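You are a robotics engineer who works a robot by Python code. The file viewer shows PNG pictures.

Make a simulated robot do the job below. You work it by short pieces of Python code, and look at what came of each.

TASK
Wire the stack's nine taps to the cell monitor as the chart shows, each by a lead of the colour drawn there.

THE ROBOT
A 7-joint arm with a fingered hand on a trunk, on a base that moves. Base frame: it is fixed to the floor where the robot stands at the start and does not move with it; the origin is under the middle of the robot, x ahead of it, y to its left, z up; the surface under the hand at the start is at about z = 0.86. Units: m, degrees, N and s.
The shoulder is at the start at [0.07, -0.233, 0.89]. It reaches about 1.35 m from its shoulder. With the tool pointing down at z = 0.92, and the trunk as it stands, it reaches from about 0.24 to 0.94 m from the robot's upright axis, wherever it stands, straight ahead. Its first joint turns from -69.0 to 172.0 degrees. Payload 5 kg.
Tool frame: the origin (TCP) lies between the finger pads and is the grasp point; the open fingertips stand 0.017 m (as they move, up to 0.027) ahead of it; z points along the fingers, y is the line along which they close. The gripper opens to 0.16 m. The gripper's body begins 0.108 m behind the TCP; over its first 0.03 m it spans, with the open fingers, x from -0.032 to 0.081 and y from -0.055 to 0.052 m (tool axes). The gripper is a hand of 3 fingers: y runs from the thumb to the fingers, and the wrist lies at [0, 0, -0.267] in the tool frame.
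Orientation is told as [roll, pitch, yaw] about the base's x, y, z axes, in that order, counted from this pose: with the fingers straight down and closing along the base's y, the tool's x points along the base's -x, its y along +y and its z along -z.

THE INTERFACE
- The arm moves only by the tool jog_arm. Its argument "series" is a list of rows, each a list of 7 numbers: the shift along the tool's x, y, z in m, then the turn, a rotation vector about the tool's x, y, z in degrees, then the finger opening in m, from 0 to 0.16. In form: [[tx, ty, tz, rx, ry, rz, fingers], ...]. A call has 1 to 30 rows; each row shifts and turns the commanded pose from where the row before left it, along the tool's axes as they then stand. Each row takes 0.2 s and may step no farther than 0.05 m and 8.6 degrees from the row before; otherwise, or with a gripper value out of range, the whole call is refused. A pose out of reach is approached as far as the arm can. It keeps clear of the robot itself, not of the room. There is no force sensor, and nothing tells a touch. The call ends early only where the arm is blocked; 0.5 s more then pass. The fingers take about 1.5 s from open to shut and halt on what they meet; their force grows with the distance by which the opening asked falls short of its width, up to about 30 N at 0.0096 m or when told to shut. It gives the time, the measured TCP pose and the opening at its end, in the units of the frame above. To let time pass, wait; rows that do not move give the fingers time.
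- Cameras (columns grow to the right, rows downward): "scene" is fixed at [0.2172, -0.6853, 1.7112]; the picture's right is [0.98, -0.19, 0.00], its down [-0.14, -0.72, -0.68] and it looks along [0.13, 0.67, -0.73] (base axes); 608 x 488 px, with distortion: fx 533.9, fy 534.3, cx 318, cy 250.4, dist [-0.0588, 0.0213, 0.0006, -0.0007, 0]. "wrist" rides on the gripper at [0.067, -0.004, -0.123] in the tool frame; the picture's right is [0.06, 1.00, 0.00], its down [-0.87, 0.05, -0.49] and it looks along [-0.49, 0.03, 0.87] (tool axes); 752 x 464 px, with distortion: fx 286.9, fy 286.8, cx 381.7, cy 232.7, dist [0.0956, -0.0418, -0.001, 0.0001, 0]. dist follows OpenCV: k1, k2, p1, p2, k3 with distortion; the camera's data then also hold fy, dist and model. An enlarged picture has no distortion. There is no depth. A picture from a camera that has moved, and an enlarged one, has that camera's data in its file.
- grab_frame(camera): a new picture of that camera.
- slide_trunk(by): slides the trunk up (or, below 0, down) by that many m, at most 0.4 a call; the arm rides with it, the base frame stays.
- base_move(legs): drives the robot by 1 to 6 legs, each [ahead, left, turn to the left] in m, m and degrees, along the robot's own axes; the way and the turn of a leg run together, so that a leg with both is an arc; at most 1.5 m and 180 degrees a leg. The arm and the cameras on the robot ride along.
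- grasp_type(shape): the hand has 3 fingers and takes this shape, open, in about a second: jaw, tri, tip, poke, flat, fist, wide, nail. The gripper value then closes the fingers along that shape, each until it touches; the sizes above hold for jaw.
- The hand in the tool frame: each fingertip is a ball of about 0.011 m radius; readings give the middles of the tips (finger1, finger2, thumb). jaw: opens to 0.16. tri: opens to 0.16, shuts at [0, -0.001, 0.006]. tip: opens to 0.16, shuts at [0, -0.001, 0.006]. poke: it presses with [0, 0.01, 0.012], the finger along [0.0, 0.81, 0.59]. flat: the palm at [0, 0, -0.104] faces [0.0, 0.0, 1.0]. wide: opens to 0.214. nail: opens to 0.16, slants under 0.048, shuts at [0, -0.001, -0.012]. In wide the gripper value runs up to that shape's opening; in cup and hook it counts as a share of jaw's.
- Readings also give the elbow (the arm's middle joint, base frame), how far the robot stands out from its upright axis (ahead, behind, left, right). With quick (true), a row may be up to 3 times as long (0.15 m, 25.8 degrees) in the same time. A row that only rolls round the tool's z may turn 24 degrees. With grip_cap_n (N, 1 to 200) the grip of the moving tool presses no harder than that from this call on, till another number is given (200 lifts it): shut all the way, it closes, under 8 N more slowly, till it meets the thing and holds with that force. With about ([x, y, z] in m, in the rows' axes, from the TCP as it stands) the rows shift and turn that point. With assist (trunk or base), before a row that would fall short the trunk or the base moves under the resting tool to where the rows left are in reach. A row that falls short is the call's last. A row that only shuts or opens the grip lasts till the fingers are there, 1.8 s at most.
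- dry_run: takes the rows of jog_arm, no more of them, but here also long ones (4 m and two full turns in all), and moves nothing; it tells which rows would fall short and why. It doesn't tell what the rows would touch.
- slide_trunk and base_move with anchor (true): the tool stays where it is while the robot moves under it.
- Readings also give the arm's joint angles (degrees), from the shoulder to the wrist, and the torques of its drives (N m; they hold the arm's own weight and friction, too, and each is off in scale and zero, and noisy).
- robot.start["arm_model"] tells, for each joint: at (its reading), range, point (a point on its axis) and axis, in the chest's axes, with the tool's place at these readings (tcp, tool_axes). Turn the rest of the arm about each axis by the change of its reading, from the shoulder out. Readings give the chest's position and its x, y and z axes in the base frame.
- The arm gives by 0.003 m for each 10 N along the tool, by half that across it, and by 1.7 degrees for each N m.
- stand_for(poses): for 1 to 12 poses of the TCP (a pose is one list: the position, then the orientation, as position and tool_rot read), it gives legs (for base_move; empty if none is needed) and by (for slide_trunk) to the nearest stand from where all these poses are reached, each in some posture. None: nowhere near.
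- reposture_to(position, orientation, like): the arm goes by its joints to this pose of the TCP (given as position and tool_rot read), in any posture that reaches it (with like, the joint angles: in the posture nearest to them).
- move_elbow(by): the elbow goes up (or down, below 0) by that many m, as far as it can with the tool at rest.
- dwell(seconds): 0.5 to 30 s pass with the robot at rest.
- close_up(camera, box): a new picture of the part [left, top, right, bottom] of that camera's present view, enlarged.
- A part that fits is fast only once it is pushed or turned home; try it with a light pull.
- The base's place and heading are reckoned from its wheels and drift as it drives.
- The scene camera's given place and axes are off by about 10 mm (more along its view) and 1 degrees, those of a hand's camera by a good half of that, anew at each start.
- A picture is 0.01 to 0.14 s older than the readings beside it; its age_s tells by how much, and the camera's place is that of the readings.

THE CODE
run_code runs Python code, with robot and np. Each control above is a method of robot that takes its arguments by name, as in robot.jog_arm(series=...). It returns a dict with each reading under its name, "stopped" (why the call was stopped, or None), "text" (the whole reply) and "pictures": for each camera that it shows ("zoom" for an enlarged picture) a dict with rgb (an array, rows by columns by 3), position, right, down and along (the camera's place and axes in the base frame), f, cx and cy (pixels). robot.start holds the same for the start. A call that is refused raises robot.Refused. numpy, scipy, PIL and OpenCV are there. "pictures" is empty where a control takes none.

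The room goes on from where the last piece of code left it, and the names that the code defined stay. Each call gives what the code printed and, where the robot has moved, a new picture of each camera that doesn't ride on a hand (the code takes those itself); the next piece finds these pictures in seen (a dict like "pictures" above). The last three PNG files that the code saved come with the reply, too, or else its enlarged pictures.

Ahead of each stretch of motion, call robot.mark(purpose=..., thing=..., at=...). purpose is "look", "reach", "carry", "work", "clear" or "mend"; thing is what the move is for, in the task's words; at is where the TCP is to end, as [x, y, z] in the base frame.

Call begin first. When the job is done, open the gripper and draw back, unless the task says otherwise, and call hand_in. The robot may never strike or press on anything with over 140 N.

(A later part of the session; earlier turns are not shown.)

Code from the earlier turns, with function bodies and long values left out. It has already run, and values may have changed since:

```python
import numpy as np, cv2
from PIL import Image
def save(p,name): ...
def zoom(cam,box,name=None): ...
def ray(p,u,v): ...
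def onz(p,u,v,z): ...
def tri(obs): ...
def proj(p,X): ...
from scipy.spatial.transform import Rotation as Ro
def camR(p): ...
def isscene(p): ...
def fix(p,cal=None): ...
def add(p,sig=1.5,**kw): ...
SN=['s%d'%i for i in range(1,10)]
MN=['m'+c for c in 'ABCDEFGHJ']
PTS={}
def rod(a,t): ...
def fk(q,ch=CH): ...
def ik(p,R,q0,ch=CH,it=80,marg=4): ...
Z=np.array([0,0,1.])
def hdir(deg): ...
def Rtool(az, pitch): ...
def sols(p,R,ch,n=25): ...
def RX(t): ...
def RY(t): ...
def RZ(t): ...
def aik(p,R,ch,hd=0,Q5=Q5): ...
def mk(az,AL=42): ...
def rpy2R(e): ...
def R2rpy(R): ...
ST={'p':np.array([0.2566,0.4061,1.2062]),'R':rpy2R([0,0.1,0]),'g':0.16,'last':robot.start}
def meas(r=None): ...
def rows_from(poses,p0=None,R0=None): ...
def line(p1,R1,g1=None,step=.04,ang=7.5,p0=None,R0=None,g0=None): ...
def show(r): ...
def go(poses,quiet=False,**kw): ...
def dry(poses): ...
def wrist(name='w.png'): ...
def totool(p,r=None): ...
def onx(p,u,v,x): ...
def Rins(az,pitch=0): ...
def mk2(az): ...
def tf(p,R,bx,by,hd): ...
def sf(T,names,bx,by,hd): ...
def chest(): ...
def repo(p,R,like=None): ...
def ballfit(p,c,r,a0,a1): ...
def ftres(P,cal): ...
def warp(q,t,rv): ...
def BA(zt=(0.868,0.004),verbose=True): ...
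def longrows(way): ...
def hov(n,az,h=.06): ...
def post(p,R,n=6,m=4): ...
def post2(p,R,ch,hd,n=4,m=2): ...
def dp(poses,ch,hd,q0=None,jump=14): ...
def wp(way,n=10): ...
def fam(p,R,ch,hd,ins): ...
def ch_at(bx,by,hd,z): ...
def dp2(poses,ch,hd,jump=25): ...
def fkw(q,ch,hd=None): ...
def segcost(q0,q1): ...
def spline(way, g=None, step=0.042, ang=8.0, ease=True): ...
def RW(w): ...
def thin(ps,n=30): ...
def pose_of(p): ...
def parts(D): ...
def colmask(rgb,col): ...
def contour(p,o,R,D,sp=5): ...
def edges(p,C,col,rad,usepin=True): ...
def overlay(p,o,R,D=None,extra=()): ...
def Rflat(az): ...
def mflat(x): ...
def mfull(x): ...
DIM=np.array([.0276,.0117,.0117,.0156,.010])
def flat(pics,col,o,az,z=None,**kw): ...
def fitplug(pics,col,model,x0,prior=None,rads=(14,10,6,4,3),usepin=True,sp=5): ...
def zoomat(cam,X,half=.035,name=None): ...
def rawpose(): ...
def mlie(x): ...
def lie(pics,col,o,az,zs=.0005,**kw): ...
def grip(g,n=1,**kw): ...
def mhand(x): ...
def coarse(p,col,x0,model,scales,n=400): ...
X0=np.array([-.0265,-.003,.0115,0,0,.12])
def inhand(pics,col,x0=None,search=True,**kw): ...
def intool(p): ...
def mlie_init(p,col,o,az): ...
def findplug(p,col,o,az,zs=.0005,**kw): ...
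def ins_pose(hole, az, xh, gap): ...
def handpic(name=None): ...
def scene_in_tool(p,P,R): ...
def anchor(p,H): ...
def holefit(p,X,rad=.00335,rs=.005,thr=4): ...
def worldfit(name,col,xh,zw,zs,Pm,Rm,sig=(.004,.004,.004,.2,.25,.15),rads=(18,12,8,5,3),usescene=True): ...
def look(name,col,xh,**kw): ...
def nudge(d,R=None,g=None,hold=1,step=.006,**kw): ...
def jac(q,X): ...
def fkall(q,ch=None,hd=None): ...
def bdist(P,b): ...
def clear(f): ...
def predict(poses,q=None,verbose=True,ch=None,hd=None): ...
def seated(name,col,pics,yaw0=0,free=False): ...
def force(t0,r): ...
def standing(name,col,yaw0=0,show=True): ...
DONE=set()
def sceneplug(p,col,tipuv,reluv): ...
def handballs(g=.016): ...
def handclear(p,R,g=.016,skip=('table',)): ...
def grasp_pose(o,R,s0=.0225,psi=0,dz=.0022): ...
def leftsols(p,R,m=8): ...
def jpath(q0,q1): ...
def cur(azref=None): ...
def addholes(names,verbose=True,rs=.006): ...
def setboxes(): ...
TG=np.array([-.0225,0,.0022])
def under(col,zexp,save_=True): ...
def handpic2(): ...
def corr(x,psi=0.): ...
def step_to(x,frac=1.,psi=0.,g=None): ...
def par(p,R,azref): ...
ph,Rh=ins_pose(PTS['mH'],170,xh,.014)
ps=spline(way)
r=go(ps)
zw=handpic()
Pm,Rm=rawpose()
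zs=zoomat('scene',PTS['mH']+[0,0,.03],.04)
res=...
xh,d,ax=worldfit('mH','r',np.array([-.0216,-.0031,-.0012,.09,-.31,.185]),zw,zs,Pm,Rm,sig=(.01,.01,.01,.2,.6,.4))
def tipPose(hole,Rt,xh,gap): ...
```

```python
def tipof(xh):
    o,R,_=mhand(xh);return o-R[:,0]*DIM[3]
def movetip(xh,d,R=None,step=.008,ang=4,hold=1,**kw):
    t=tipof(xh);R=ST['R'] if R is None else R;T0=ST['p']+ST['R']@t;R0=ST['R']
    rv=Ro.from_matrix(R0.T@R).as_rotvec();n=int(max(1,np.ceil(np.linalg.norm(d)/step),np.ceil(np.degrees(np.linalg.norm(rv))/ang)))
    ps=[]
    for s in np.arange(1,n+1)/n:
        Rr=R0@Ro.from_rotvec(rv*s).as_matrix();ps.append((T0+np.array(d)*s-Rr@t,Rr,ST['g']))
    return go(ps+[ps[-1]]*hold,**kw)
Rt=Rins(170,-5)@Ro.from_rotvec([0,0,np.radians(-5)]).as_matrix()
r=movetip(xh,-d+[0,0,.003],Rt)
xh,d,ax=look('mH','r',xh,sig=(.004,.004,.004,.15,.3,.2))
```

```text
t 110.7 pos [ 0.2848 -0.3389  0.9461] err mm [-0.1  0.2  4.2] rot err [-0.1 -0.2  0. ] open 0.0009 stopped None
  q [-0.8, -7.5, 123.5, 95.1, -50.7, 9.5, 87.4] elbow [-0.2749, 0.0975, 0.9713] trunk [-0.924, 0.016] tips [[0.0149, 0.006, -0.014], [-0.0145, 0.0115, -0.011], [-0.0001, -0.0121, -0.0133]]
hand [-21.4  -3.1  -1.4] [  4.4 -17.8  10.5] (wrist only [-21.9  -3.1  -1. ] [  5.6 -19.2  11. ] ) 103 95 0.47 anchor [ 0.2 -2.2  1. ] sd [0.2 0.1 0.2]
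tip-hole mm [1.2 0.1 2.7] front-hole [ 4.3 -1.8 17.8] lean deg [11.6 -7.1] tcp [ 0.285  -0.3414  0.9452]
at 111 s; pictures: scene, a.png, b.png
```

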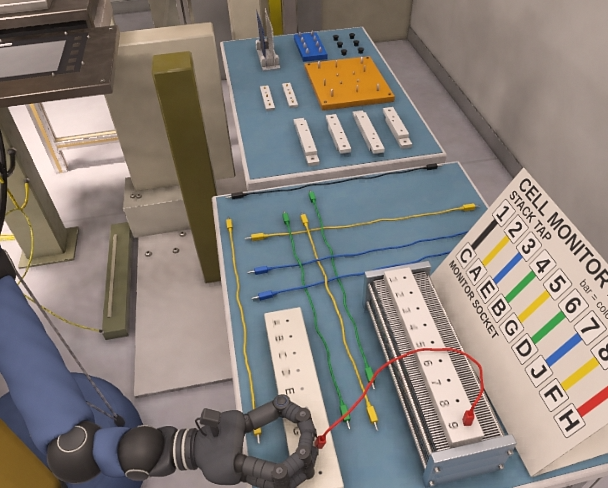

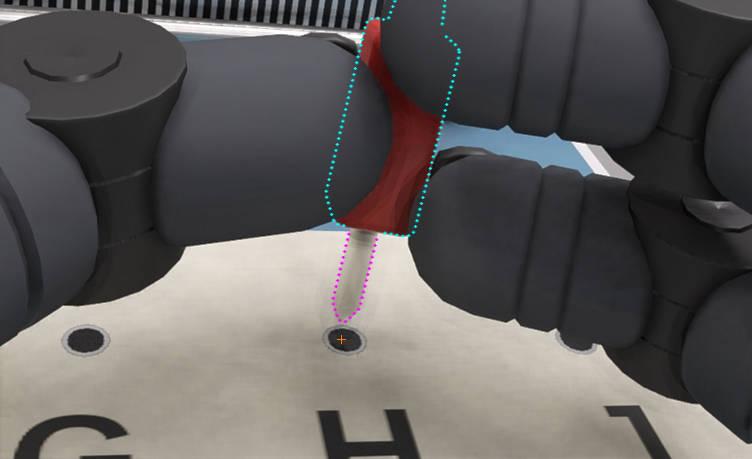

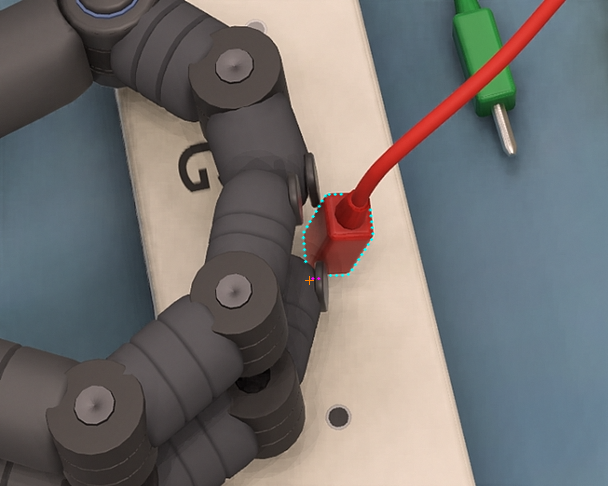

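```python
robot.mark(purpose="work",thing="red plug into socket H",at=[.283,-.339,.935])
t0=ST['last']['joint torques']
d1=np.array([-.0008,-.0005,-.0025])
p1=ST['p']+d1;p2=p1-ax*.0055
r=go([(p1,ST['R'],0.),(p1-ax*.003,ST['R'],0.),(p2,ST['R'],0.),(p2,ST['R'],0.)])
force(t0,r)
xh,d,ax=look('mH','r',xh,sig=(.004,.004,.004,.15,.3,.2))
```

```text
t 111.8 pos [ 0.2817 -0.3401  0.9375] err mm [-1.2 -1.2  3.4] rot err [ 0.1 -0.  -0.1] open 0.0009 stopped None
  q [-1.0, -7.6, 123.4, 94.2, -50.7, 10.2, 86.9] elbow [-0.275, 0.0976, 0.9703] trunk [-0.924, 0.016] tips [[0.0149, 0.006, -0.014], [-0.0156, 0.0132, -0.0105], [-0.0001, -0.0121, -0.0133]]
  force on hand N [0.  0.  2.4]
hand [-19.7  -2.9  -0.5] [  4.6 -17.5  11.7] (wrist only [-20.1  -2.8   0.5] [  4.2 -13.3  10.8] ) 94 88 0.45 anchor [ 0.1 -1.7  0.8] sd [0.2 0.1 0.2]
tip-hole mm [-0.2  0.3 -3.3] front-hole [ 2.9 -1.9 11.8] lean deg [11.3 -8. ] tcp [ 0.2829 -0.3413  0.9374]
at 112 s; pictures: scene, a.png, b.png
```

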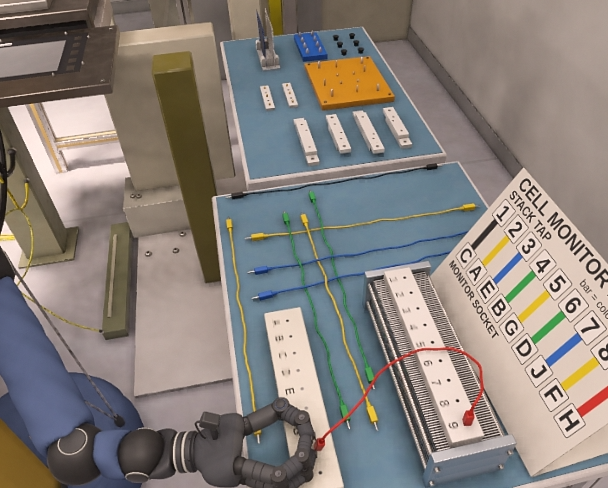

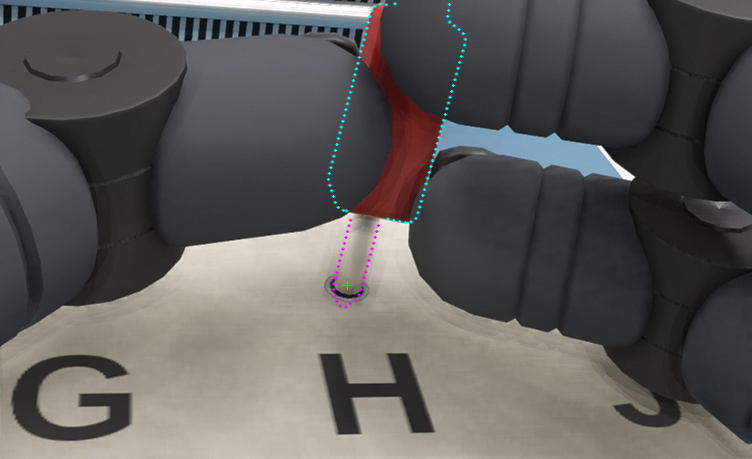

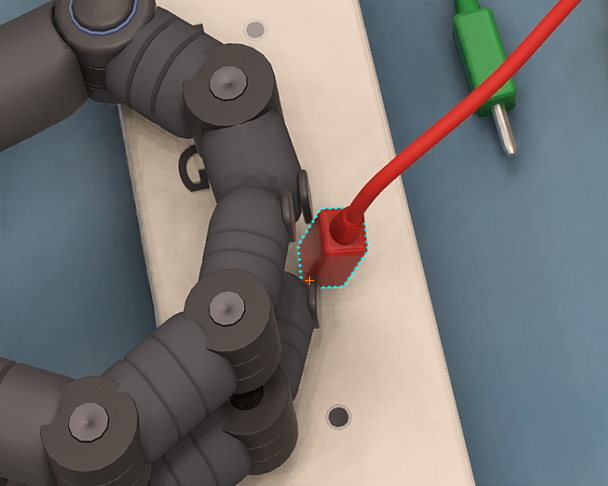

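```python
def aboutP(Pt,R,d,n=2,hold=1,**kw):
    # turn the hand to R about the tool-frame point Pt and shift by d
    R0=ST['R'];T0=ST['p']+R0@Pt;rv=Ro.from_matrix(R0.T@R).as_rotvec();ps=[]
    for s in np.arange(1,n+1)/n:
        Rr=R0@Ro.from_rotvec(rv*s).as_matrix();ps.append((T0+np.array(d)*s-Rr@Pt,Rr,ST['g']))
    return go(ps+[ps[-1]]*hold,**kw)
o,R,_=mhand(xh);Pt=o-R[:,0]*.012
Rt=Rins(170,-6)@Ro.from_rotvec([0,0,np.radians(-7)]).as_matrix()
r=aboutP(Pt,Rt,[-.0025,.0015,-.001],n=3)
force(t0,r)
xh,d,ax=look('mH','r',xh,sig=(.004,.004,.004,.15,.3,.2))
Pm,Rm=rawpose();print(handclear(Pm+[0,-.0017,.0008],Rm,.001))
```

```text
t 112.9 pos [ 0.2789 -0.3354  0.9364] err mm [-1.2  0.9  3.2] rot err [-0.   0.1  0.5] open 0.0008 stopped None
  q [-1.2, -7.9, 123.0, 93.8, -50.6, 11.6, 84.7] elbow [-0.2784, 0.0975, 0.9726] trunk [-0.924, 0.016] tips [[0.0149, 0.006, -0.014], [-0.0152, 0.0116, -0.0116], [-0.0001, -0.0121, -0.0133]]
  force on hand N [ 0.5 -0.3  0.8]
hand [-19.3  -2.1   1.6] [ 4.3 -8.1  9.7] (wrist only [-18.6  -2.2   0.8] [ 4.  -7.6  9.8] ) 84 68 0.37 anchor [ 0.4 -1.9  1.5] sd [0.3 0.1 0.4]
tip-hole mm [ 1.8 -0.5 -4.5] front-hole [ 2.4 -1.2 11.1] lean deg [ 2.2 -2.9] tcp [ 0.2804 -0.3388  0.9359]
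[('monitor', -2.2), ('stack', 158.3), ('strip', 186.3)]
at 113 s; pictures: scene, a.png, b.png
```

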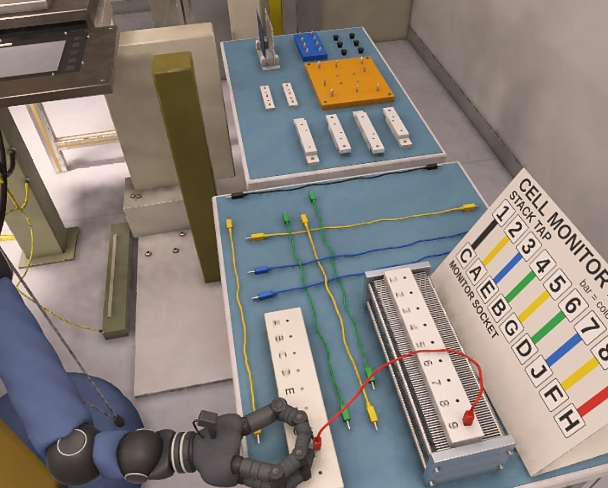

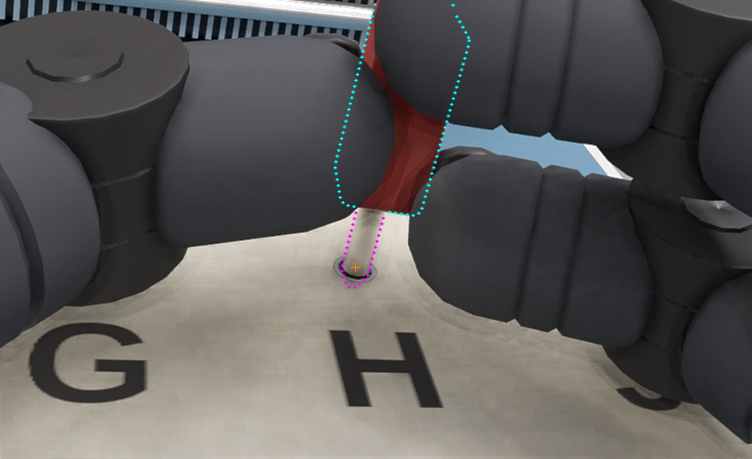

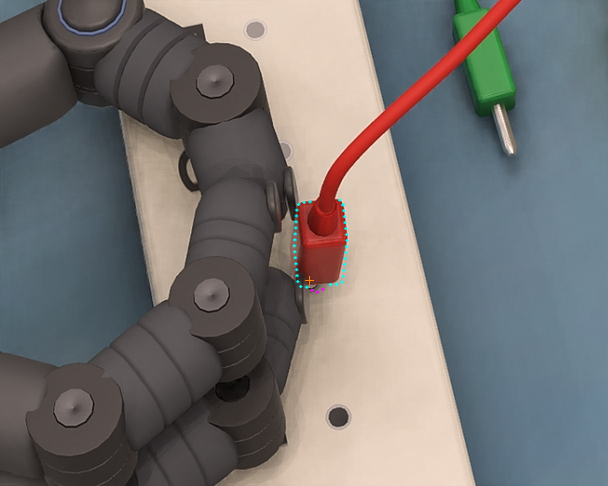

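```python
Rt=Rins(170,-3)@Ro.from_rotvec([0,0,np.radians(-6.5)]).as_matrix()
r=aboutP(np.array([-.007,0,-.002]),Rt,[0,.0003,-.0038],n=3)
force(t0,r)
xh,d,ax=look('mH','r',xh,sig=(.004,.004,.004,.15,.3,.2))
Pm,Rm=rawpose();print(handclear(Pm+[0,-.0017,.0008],Rm,.001))
```

```text
t 114.1 pos [ 0.2779 -0.3381  0.9329] err mm [-2.5 -2.   3.6] rot err [ 0.1 -0.2 -0. ] open 0.0002 stopped None
  q [-1.0, -7.9, 123.6, 94.9, -51.1, 8.2, 85.9] elbow [-0.2797, 0.0984, 0.973] trunk [-0.924, 0.016] tips [[0.0149, 0.006, -0.014], [-0.0152, 0.0116, -0.0116], [-0.0001, -0.0121, -0.0133]]
  force on hand N [0.8 0.8 1.3]
hand [-16.1  -2.1   2. ] [ 5.  -4.  12.8] (wrist only [-16.8  -1.9   3.5] [ 3.7  5.  10.5] ) 78 60 0.45 anchor [ 1.3 -2.4  2.8] sd [0.2 0.1 0.3]
tip-hole mm [ 0.6  0.  -4.2] front-hole [ 0.7 -1.7 11.3] lean deg [ 0.2 -6.4] tcp [ 0.2792 -0.3399  0.9331]
[('monitor', -2.3), ('stack', 160.5), ('strip', 188.5)]
at 114 s; pictures: scene, a.png, b.png
```

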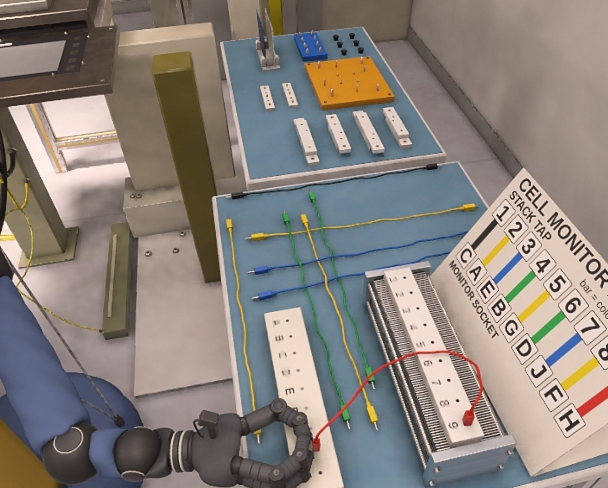

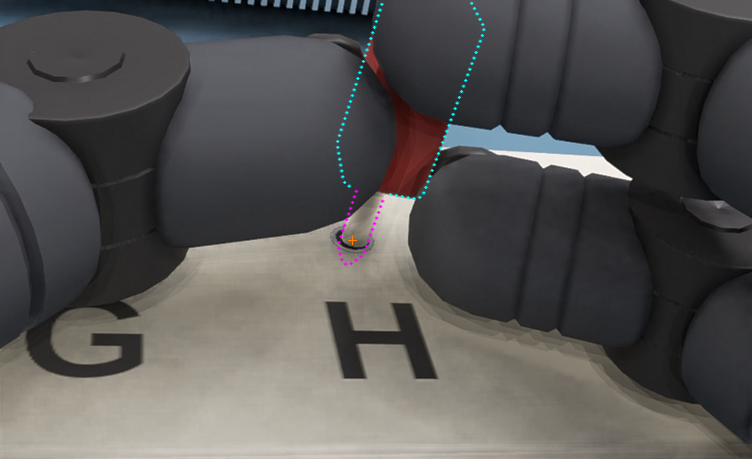

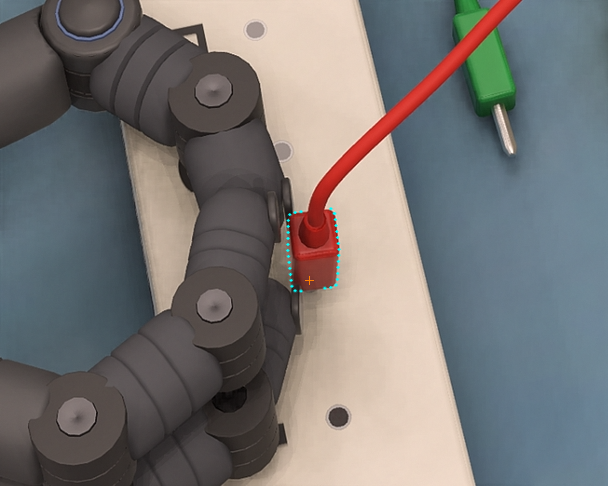

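```python
p1=ST['p']+[0.0005,.0022,0]
r=go([(p1,ST['R'],0.),(p1,ST['R'],0.),(p1+[0,0,.001],ST['R'],.006),(p1+[0,0,.002],ST['R'],.012),(p1+[0,0,.003],ST['R'],.018)])
o,R,P2,Rm=standing('mH','r',-10)
```

```text
t 115.6 pos [ 0.2814 -0.3347  0.9363] err mm [ 0.5 -0.8  4. ] rot err [ 0.1 -0.2  0.2] open 0.0145 stopped None
  q [-0.8, -8.0, 123.5, 95.5, -50.9, 7.8, 86.2] elbow [-0.28, 0.1008, 0.9719] trunk [-0.924, 0.016] tips [[0.0158, 0.0183, -0.0124], [-0.0146, 0.0203, -0.011], [-0.0001, -0.0211, -0.0128]]
mH gap mm 10.71 yaw -7 tilt [-3.3  4.9] off [0.06 0.04] 92 76 0.43 sd 0.45
anchors [[0.3, -1.2, 0.9]] plug in tool [-20.1  -2.    0.1] [ 3.8 -7.3  2.4] tcp [ 0.2813 -0.3373  0.9366]
at 116 s; pictures: scene, a.png, b.png
```

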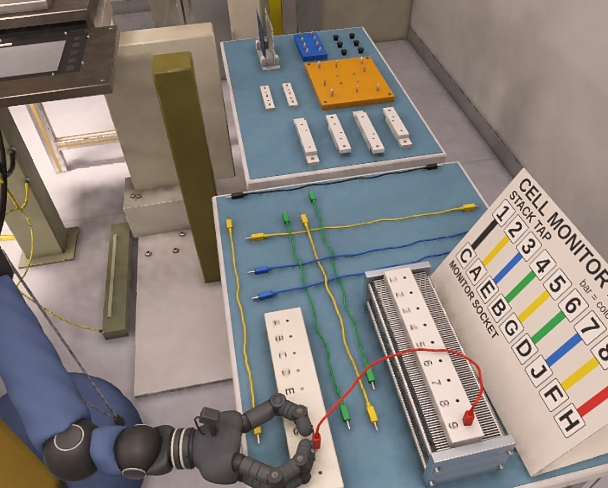

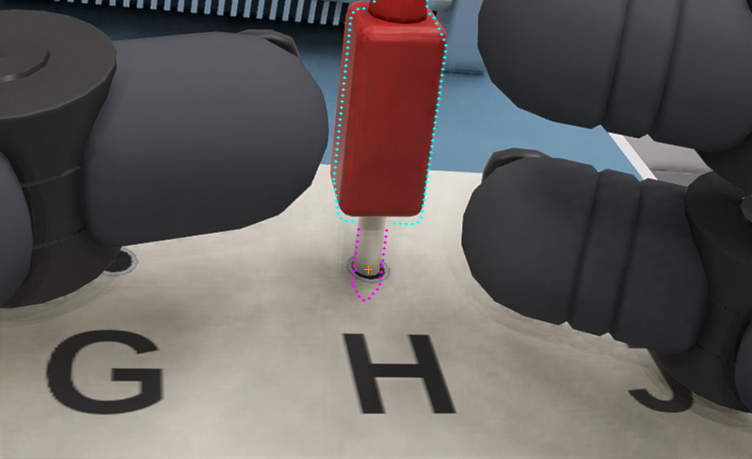

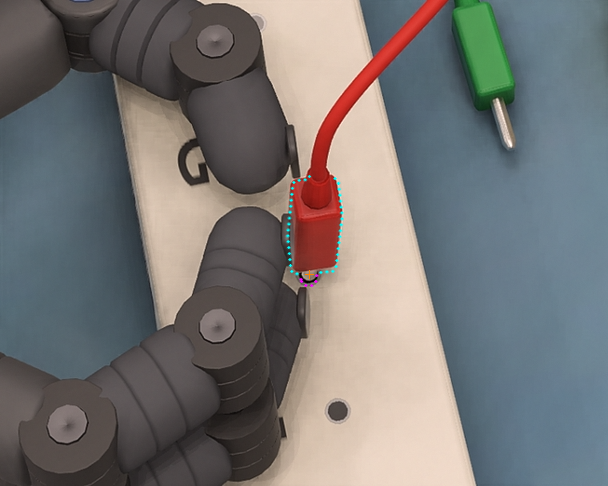

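```python
def deepmove(name,o,R,P2,Rm,az,g=.021,tgt=(-.0265,-.0018,-.0115),dzf=0.):
    Rt=Rins(az);c=o+R[:,0]*.018;lat=(c-PTS[name])*[1,1,0]
    f=np.r_[c[:2],o[2]+dzf]
    p=f-Rt@np.array(tgt)+(ST['p']-P2)
    print('lat',np.round(lat*1000,1),'move',np.round((p-ST['p'])*1000,1))
    ps=line(p,Rt,g,step=.006,ang=4);ps=[(a,b,g) for a,b,_ in ps]
    return ps+[ps[-1]],lat
ps,lat=deepmove('mH',o,R,P2,Rm,172,dzf=.0006)
print(len(ps),predict(ps))
r=go(ps)
o,R,P2,Rm=standing('mH','r',-7)
```

```text
lat [2.5 1.7 0. ] move [13.8 -2.8  6.9]
pred q [ -2.  -7. 123.  96. -52.   3.  94.] E [-0.27  0.09  0.97] P5 [-0.062 -0.286  0.945] end (41, 'table') worst (33, 'table')
4 [ -1.5547  -6.8702 123.0342  96.0719 -52.445    3.3053  93.9825]
t 116.7 pos [ 0.2944 -0.3385  0.9436] err mm [-0.4 -1.8  4.4] rot err [-0.1  0.1 -0.4] open 0.0207 stopped None
  q [-1.6, -6.7, 123.3, 96.7, -52.4, 2.9, 94.5] elbow [-0.2695, 0.0882, 0.9758] trunk [-0.924, 0.016] tips [[0.015, 0.0212, -0.0116], [-0.0154, 0.0209, -0.0126], [-0.0002, -0.0223, -0.013]]
mH gap mm 9.84 yaw -6 tilt [-3.3  4.4] off [0.03 0.09] 105 94 0.52 sd 0.32
anchors [[1.3, -2.1, 1.1], [1.0, -2.0, 1.4]] plug in tool [-27.3  -0.7 -13.7] [ 2.1 -4.  -3.7] tcp [ 0.2957 -0.3404  0.9428]
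at 117 s; pictures: scene, a.png, b.png
```

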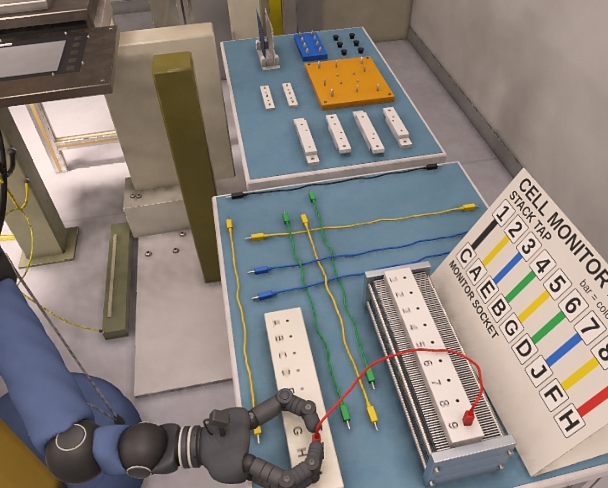

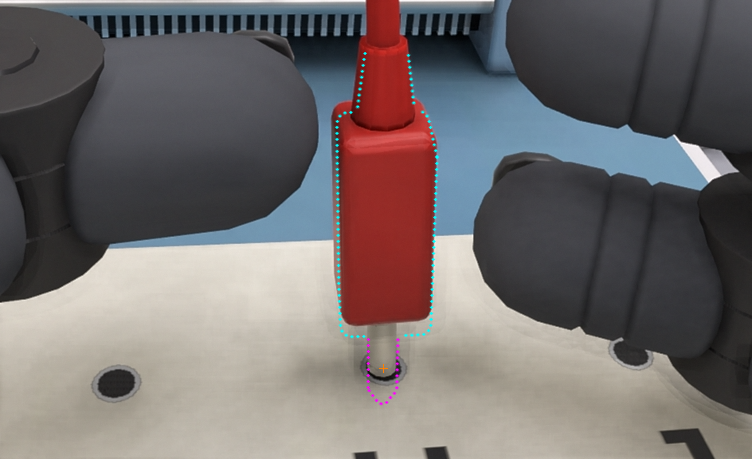

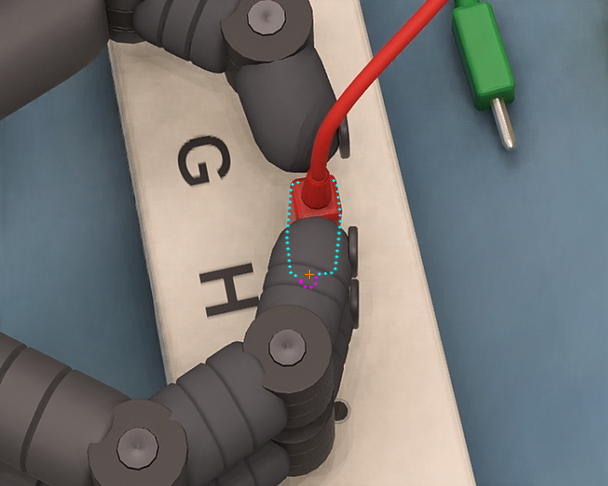

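```python
addholes(MN)
r=grip(0.,grip_cap_n=20);t0=r['joint torques']
p0=ST['p'].copy();Rr=ST['R']
sh=np.array([-.002,-.0005,0])
r=go([(p0+sh*.7+[0,0,-.001],Rr,0.),(p0+sh+[0,0,-.004],Rr,0.),(p0+sh+[0,0,-.008],Rr,0.),(p0+sh+[0,0,-.012],Rr,0.),(p0+sh+[0,0,-.016],Rr,0.),(p0+sh+[0,0,-.016],Rr,0.)])
force(t0,r)
o,R,P2,Rm=standing('mH','r',-7)
```

```text
added [('mD', [-1.7, 1.0]), ('mG', [-2.4, 2.0])]
t 117.8 pos [ 0.2944 -0.3386  0.9434] err mm [-0.4 -1.9  4.2] rot err [-0.1  0.1 -0.2] open 0.0078 stopped None
  q [-1.6, -6.7, 123.3, 96.7, -52.4, 2.9, 94.4] elbow [-0.2695, 0.0882, 0.9758] trunk [-0.924, 0.016] tips [[0.0158, 0.0088, -0.012], [-0.0144, 0.0156, -0.0124], [0.0011, -0.0195, -0.0134]]
t 119.4 pos [ 0.2928 -0.3387  0.9311] err mm [ 0.  -1.5  7.9] rot err [-0.3 -0.1 -0.3] open 0.0034 stopped None
  q [-1.9, -6.7, 122.9, 95.0, -52.2, 4.1, 93.2] elbow [-0.2727, 0.0875, 0.974] trunk [-0.924, 0.016] tips [[0.0158, 0.0088, -0.012], [-0.0151, 0.0137, -0.0113], [-0.0004, -0.0147, -0.0141]]
  force on hand N [-1.  -0.  12.8]
mH gap mm 0.76 yaw -20 tilt [-0.8  2.2] off [ 0.02 -0.13] 42 33 0.8 sd 0.48
anchors [] plug in tool [-24.2   0.9 -10.3] [-11.5  -2.1  -1.2] tcp [ 0.2919 -0.3391  0.9307]
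at 119 s; pictures: scene, a.png, b.png
```

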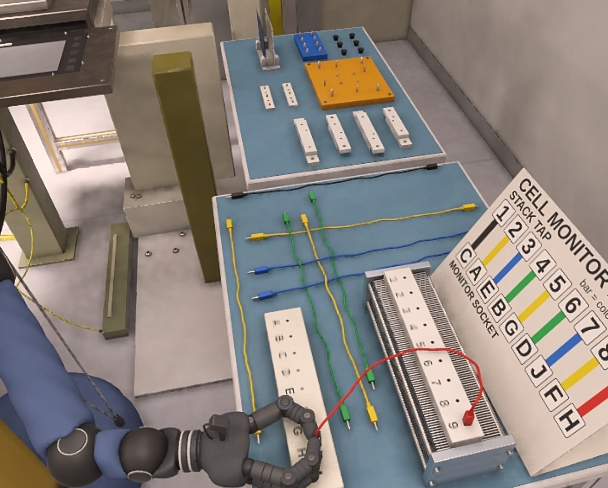

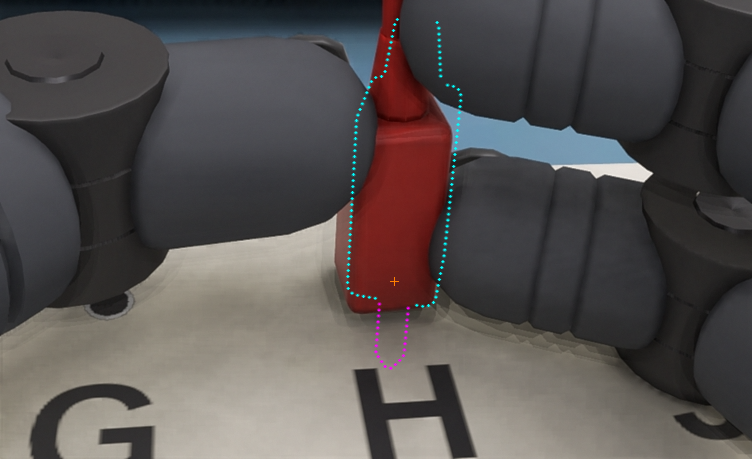

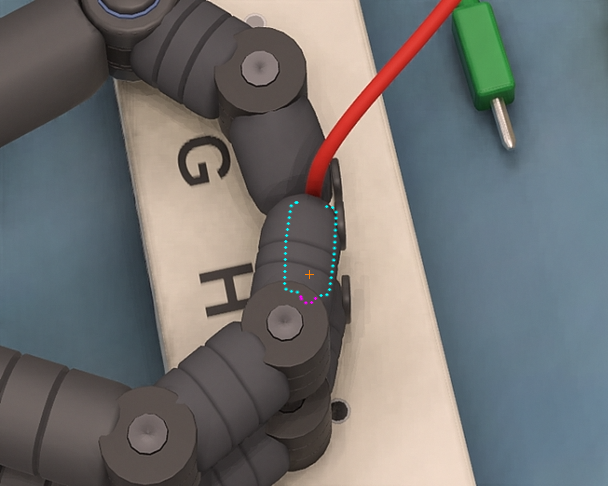

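```python
r=nudge([0,0,-.0035],hold=1);force(t0,r)
Pm,Rm=rawpose();print(Pm)
z=handpic('a.png')
```

```text
t 119.9 pos [ 0.2923 -0.3387  0.9306] err mm [-0.5 -1.5 10.9] rot err [-0.4 -0.  -0.3] open 0.0037 stopped None
  q [-1.9, -6.7, 122.9, 94.9, -52.1, 4.2, 93.0] elbow [-0.275, 0.0854, 0.9707] trunk [-0.924, 0.016] tips [[0.0158, 0.0088, -0.012], [-0.0151, 0.0137, -0.0113], [-0.0004, -0.0147, -0.0141]]
  force on hand N [-0.8 -0.7 19. ]
[ 0.2914 -0.3392  0.9302]
at 120 s; pictures: scene, a.png
```

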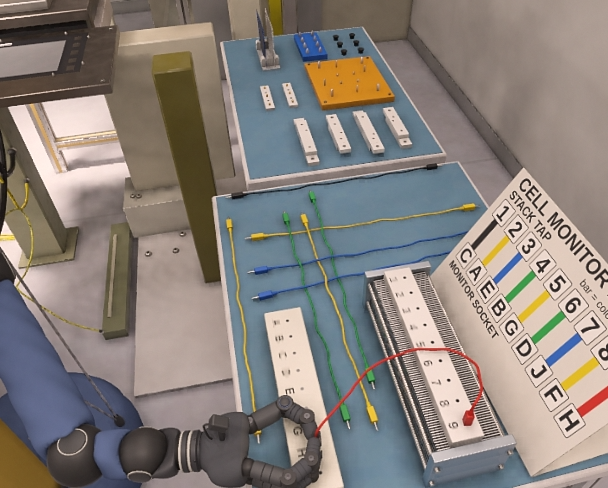

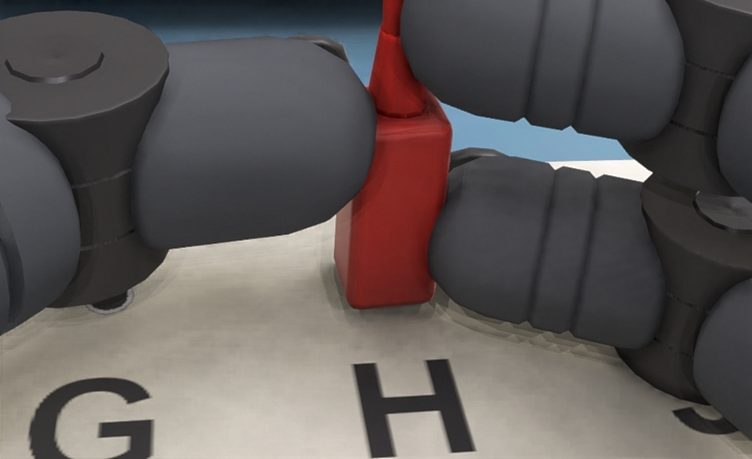

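```python
r=nudge([0,0,.0095],hold=1);force(t0,r)
robot.mark(purpose="clear",thing="red plug in socket H",at=[.27,-.335,.94])
p0=ST['p'].copy();Rr=ST['R'];bk=-Rr[:,2]
r=go([(p0+[0,0,-.001],Rr,.012),(p0+[0,0,.001],Rr,.021),(p0+bk*.008+[0,0,.004],Rr,.022),(p0+bk*.022+[0,0,.010],Rr,.022)])
o,R,P2,Rm=standing('mH','r',-7)
addholes(MN)
```

```text
t 121.0 pos [ 0.2915 -0.3388  0.932 ] err mm [-1.3 -1.6  2.8] rot err [-0.1 -0.  -0.2] open 0.0037 stopped None
  q [-1.9, -7.0, 123.0, 95.5, -52.1, 4.1, 93.6] elbow [-0.2722, 0.0872, 0.9737] trunk [-0.924, 0.016] tips [[0.0158, 0.0088, -0.012], [-0.0151, 0.0137, -0.0113], [-0.0004, -0.0147, -0.0141]]
  force on hand N [-0.1 -1.9 -5.4]
t 123.7 pos [ 0.2693 -0.3348  0.9449] err mm [-1.7 -0.7  5.7] rot err [-0.2 -0.1 -0.1] open 0.0201 stopped None
  q [-1.9, -8.6, 124.1, 98.2, -53.1, 4.2, 95.3] elbow [-0.2903, 0.0929, 0.9738] trunk [-0.924, 0.016] tips [[0.0146, 0.0208, -0.0106], [-0.0147, 0.0207, -0.012], [0.0003, -0.0233, -0.0133]]
mH gap mm 0.45 yaw 2 tilt [0.  1.3] off [0.03 0.03] 145 135 0.26 sd 0.17
anchors [[1.0, -1.7, 1.1]] plug in tool [-38.2  -1.   10.8] [10.2 -1.5  0.1] tcp [ 0.2706 -0.3378  0.9444]
added [('mG', [-2.6, 1.6])]
at 124 s; pictures: scene, a.png, b.png
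```

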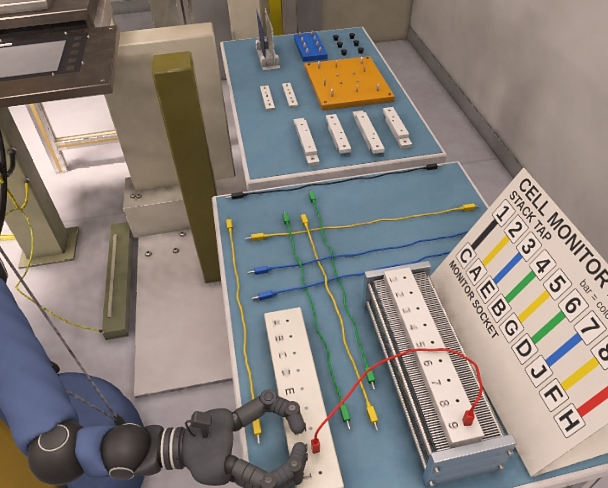

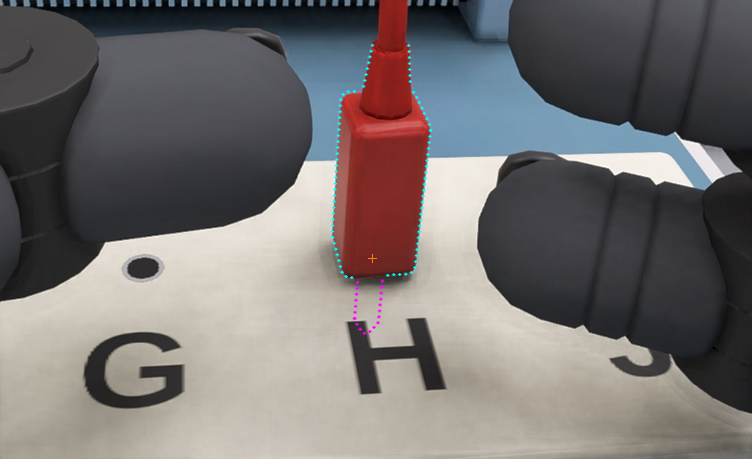

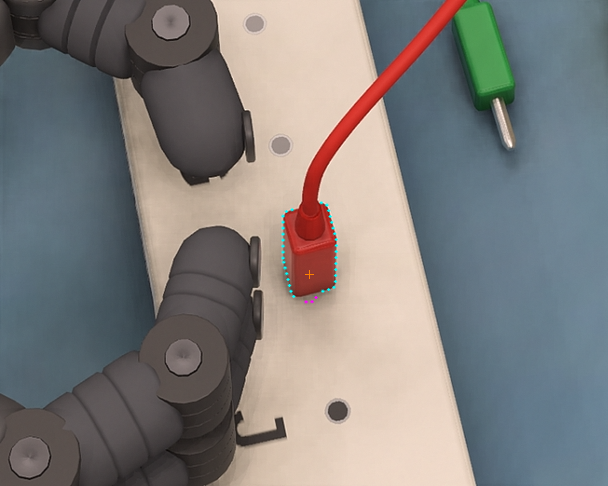

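```python
z=zoomat('wrist',PTS['mH'],.012,'a.png')
z=zoomat('scene',PTS['s9']+[0,0,.01],.02,'b.png')
z=zoom('scene',[300,270,540,460],'c.png')
```

```text
at 124 s; pictures: a.png, b.png, c.png
```

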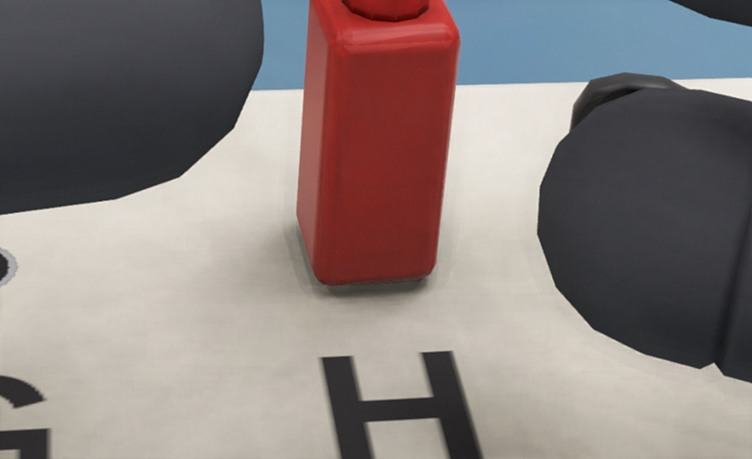

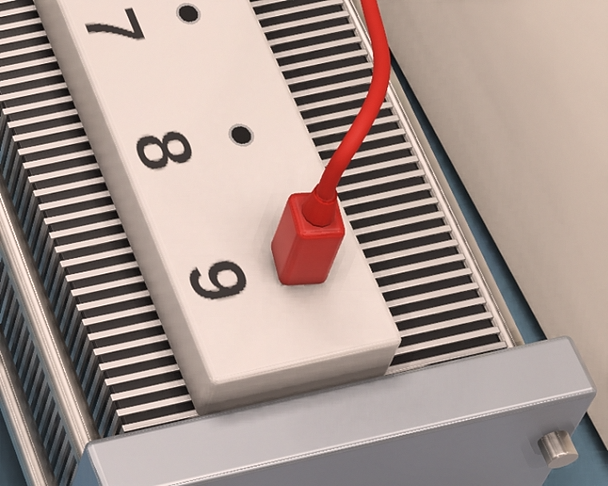

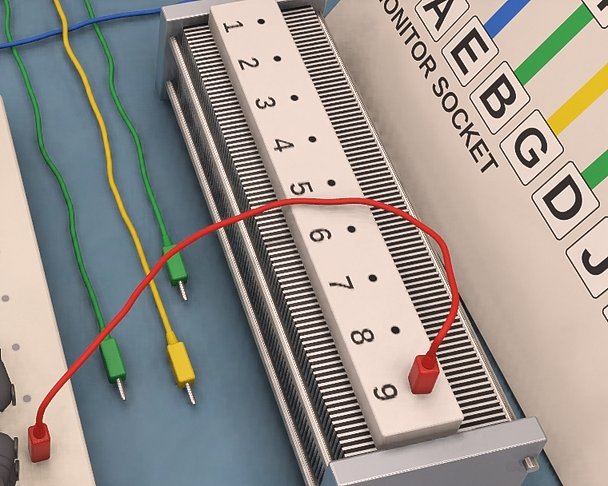

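```python
def scenegap(name,col,yaw0=0,save=None,half=.045):
    N=SN if name[0]=='s' else MN;i=N.index(name);H=PTS[name]
    zs=zoomat('scene',H+[0,0,.008],half);sh=[]
    for j in (i-2,i-1,i+1,i+2):
        if 0<=j<9 and N[j] not in DONE and N[j]!=name:
            u=proj(zs,PTS[N[j]])[0]
            if 15<u[0]<590 and 15<u[1]<470:
                h=holefit(zs,PTS[N[j]],rs=.003)
                if h is not None and h[1]>.8:
                    o,d=ray(zs,*h[0]);sh.append((PTS[N[j]]-o)-((PTS[N[j]]-o)@d)*d)
    a=dict(zs);a['position']=zs['position']+(np.mean(sh,0) if sh else 0)
    print(np.round(np.array(sh)*1000,2).tolist())
    o,R=seated(name,col,[a],yaw0,free=False)
    if save: Image.fromarray(overlay(a,o,R,extra=[H])).save(save)
    return o,R
scenegap('mH','r',0,'a.png');scenegap('s9','r',-20,'b.png');
```

```text
[[0.28, -0.21, -0.06]]
mH gap mm 0.44 yaw 3 tilt [0.  0.2] off [ 0.31 -0.05] 41 26 0.66 sd 0.73
[[0.06, -0.04, 0.0]]
s9 gap mm -0.28 yaw -11 tilt [-0.  -0.1] off [-0.03  0.05] 46 44 0.43 sd 0.54
at 124 s; pictures: a.png, b.png
```

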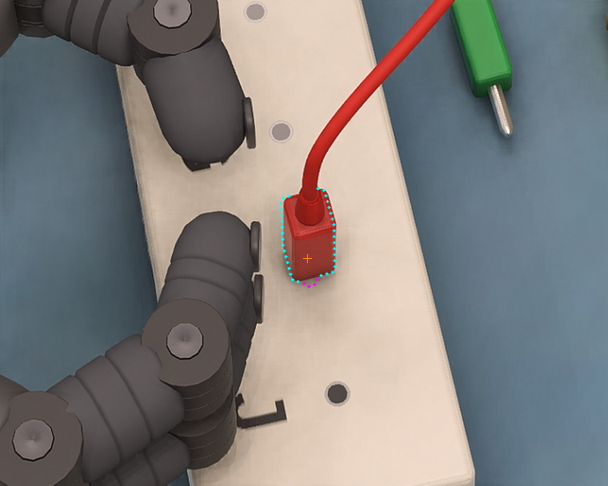

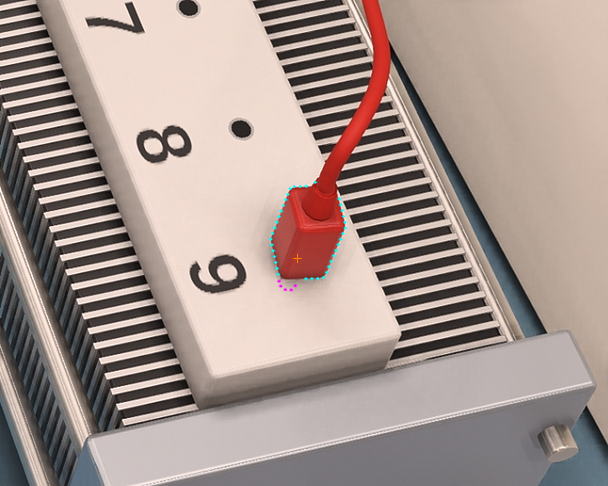

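```python
robot.mark(purpose="work",thing="red plug home in socket H",at=[.293,-.339,.933])
ps,lat=deepmove('mH',o,R,P2,Rm,174,tgt=(-.029,-.0015,-.0115))
ps=line(ps[-1][0]+[0,0,-.001],ps[-1][1],.021,step=.01)
r=go(ps+[ps[-1]])
o,R,P2,Rm=standing('mH','r',0)
```

```text
lat [0.5 0.  0. ] move [22.7 -3.3 -9.2]
t 124.7 pos [ 0.2935 -0.3392  0.9337] err mm [-0.2 -1.7  4.7] rot err [-0.1 -0.2 -0.2] open 0.0201 stopped None
  q [-3.3, -6.5, 122.4, 94.6, -53.6, 5.0, 94.2] elbow [-0.2766, 0.0731, 0.9767] trunk [-0.924, 0.016] tips [[0.0146, 0.0208, -0.0106], [-0.0147, 0.0207, -0.012], [0.0003, -0.0233, -0.0133]]
mH gap mm 0.19 yaw 1 tilt [-0.   1.4] off [0.08 0.24] 135 124 0.3 sd 0.16
anchors [[0.9, -1.3, 0.7]] plug in tool [-26.9  -1.2 -13.8] [ 7.6 -1.6 -0. ] tcp [ 0.2951 -0.3408  0.9329]
at 125 s; pictures: scene, a.png, b.png
```

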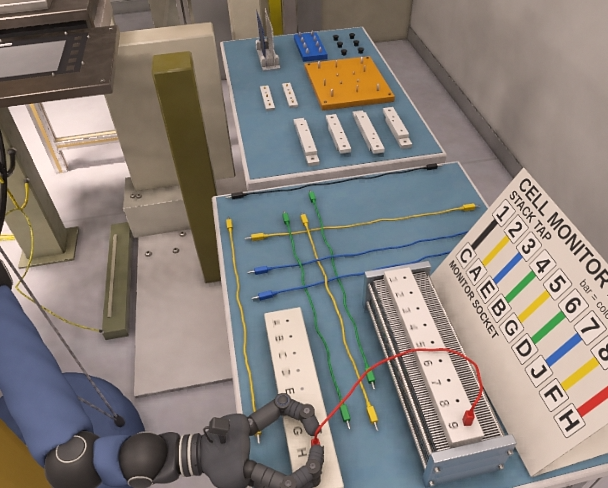

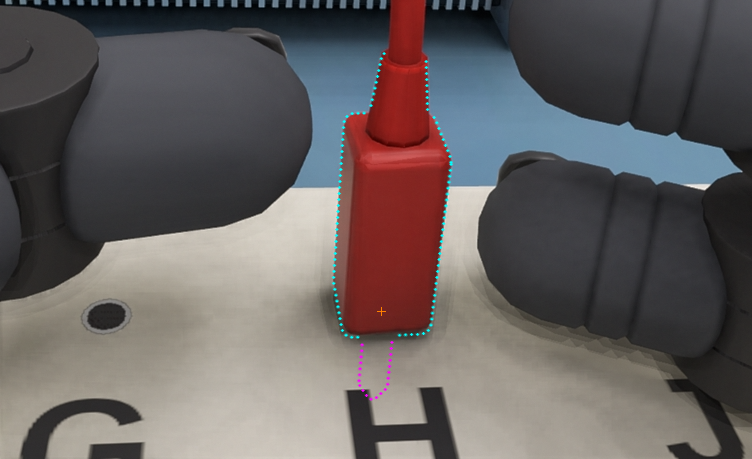

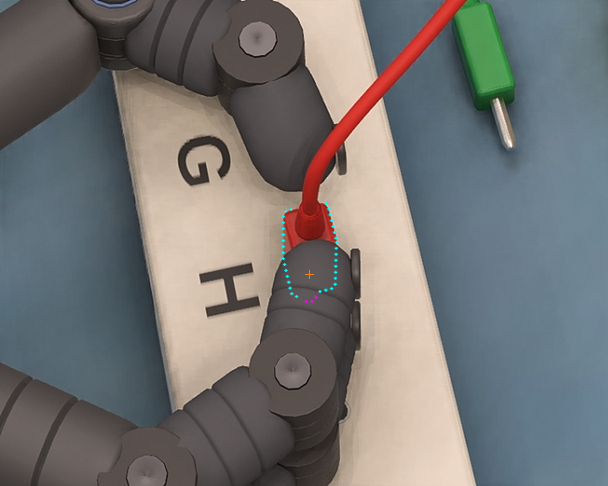

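```python
p0=ST['p']+[-.0012,0,.003];Rr=ST['R']
r=go([(p0,Rr,.02),(p0,Rr,.016)],quiet=True)
r=grip(0.,grip_cap_n=22);t0=r['joint torques']
z=handpic('c.png');Pa,_=rawpose()
r=go([(p0+[0,0,-.004],Rr,0.),(p0+[0,0,-.008],Rr,0.),(p0+[0,0,-.0105],Rr,0.),(p0+[0,0,-.0105],Rr,0.)])
force(t0,r);Pb,_=rawpose();print(Pa,Pb)
z=handpic('a.png')
```

```text
t 126.6 pos [ 0.2906 -0.3383  0.9368] err mm [-1.9 -0.8  4.8] rot err [-0.1 -0.1 -0.3] open 0.0077 stopped None
  q [-3.3, -6.7, 122.5, 95.1, -53.7, 4.8, 94.6] elbow [-0.2808, 0.0725, 0.9736] trunk [-0.924, 0.016] tips [[0.0162, 0.0089, -0.0126], [-0.0154, 0.0159, -0.0114], [0.0003, -0.0179, -0.0134]]
t 128.2 pos [ 0.2912 -0.3383  0.9353] err mm [-1.3 -0.8 13.8] rot err [-0.2 -0.1 -0.2] open 0.0017 stopped None
  q [-3.2, -6.3, 122.7, 94.4, -54.0, 4.7, 93.9] elbow [-0.2756, 0.0737, 0.9741] trunk [-0.924, 0.016] tips [[0.0148, 0.0046, -0.0126], [-0.0145, 0.0137, -0.0129], [-0.0001, -0.0138, -0.0141]]
  force on hand N [-4.3  0.4 24.5]
[ 0.2914 -0.3385  0.9349] [ 0.2926 -0.3385  0.9336]
at 128 s; pictures: scene, c.png, a.png
```

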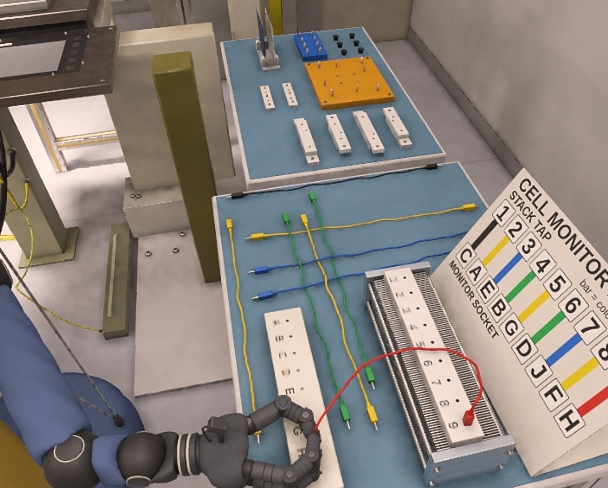

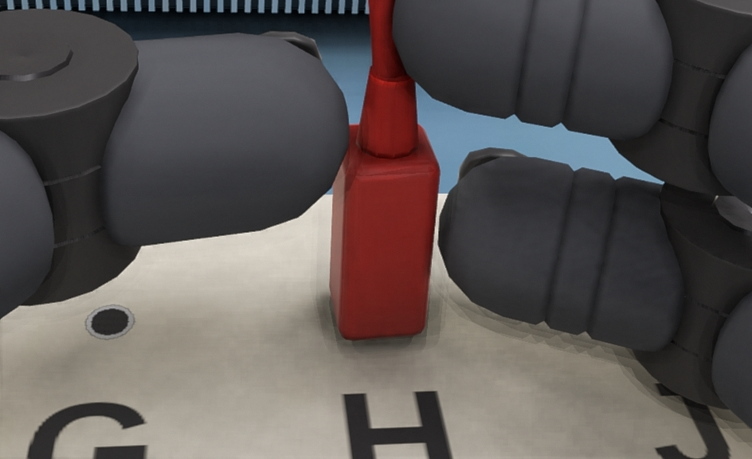

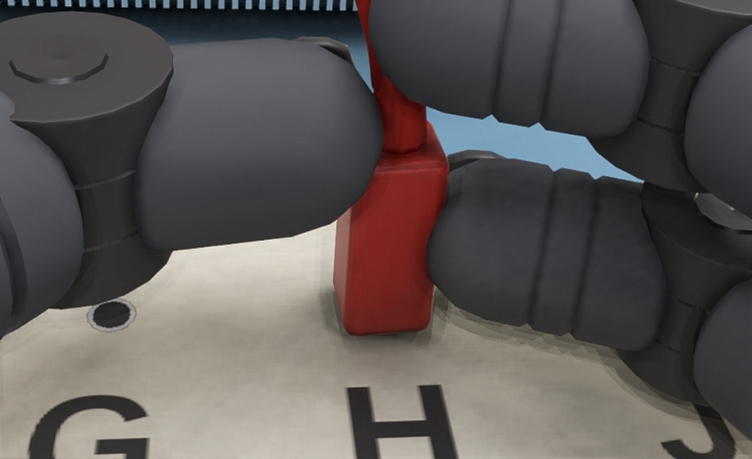

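```python
robot.mark(purpose="clear",thing="red plug in socket H",at=[.27,-.335,.945])
p0=ST['p']+[0,0,.009];Rr=ST['R'];bk=-Rr[:,2]
r=go([(p0-[0,0,.004],Rr,0.),(p0,Rr,.004),(p0,Rr,.012),(p0+[0,0,.001],Rr,.02),(p0+bk*.008+[0,0,.004],Rr,.022),(p0+bk*.022+[0,0,.010],Rr,.022)])
DONE.add('mH')
scenegap('mH','r',0)
z=zoom('scene',[215,165,395,310],'a.png')
print(X0,TG)
```

```text
t 131.1 pos [ 0.2706 -0.337   0.9452] err mm [ 0.  -1.8  4.7] rot err [-0.1 -0.1 -0.2] open 0.021 stopped None
  q [-3.4, -8.2, 123.6, 97.2, -54.6, 5.0, 95.9] elbow [-0.2937, 0.0786, 0.9773] trunk [-0.924, 0.016] tips [[0.0149, 0.0215, -0.0123], [-0.0147, 0.0203, -0.0116], [0.0001, -0.0225, -0.0134]]
[[0.28, -0.21, -0.06]]
mH gap mm 0.08 yaw 4 tilt [0.1 0.2] off [ 0.27 -0.05] 42 36 0.61 sd 0.7
[-0.0265 -0.003   0.0115  0.      0.      0.12  ] [-0.0225  0.      0.0022]
at 131 s; pictures: scene, a.png
```

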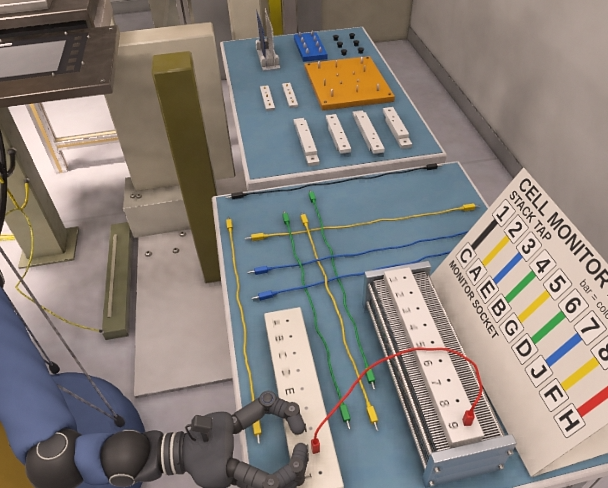

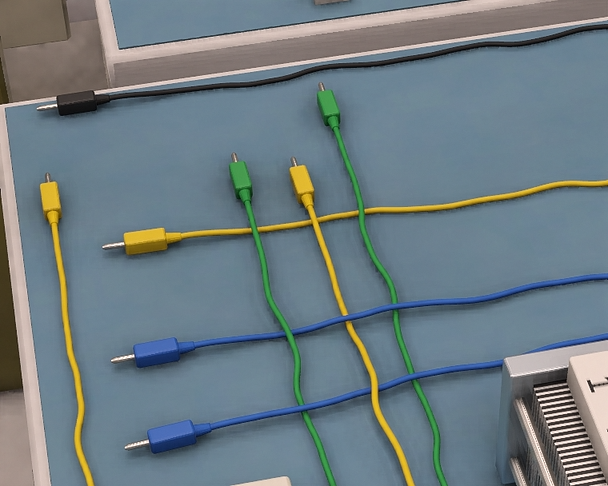

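```python
zs=fix(z);res=sceneplug(zs,'y',(293,158),(311,207));print(res)
zz=zoomat('scene',[.372,.22,.867],.05,'a.png')
```

```text
y front [0.372  0.2314 0.8667] az -87.9 pitch 0.4 33 27 0.31
(array([0.372 , 0.2314, 0.8667]), array([[ 0.0373, -0.9993,  0.0003],
       [-0.9993, -0.0373, -0.0075],
       [ 0.0075,  0.    , -1.    ]]))
at 131 s; pictures: a.png
```

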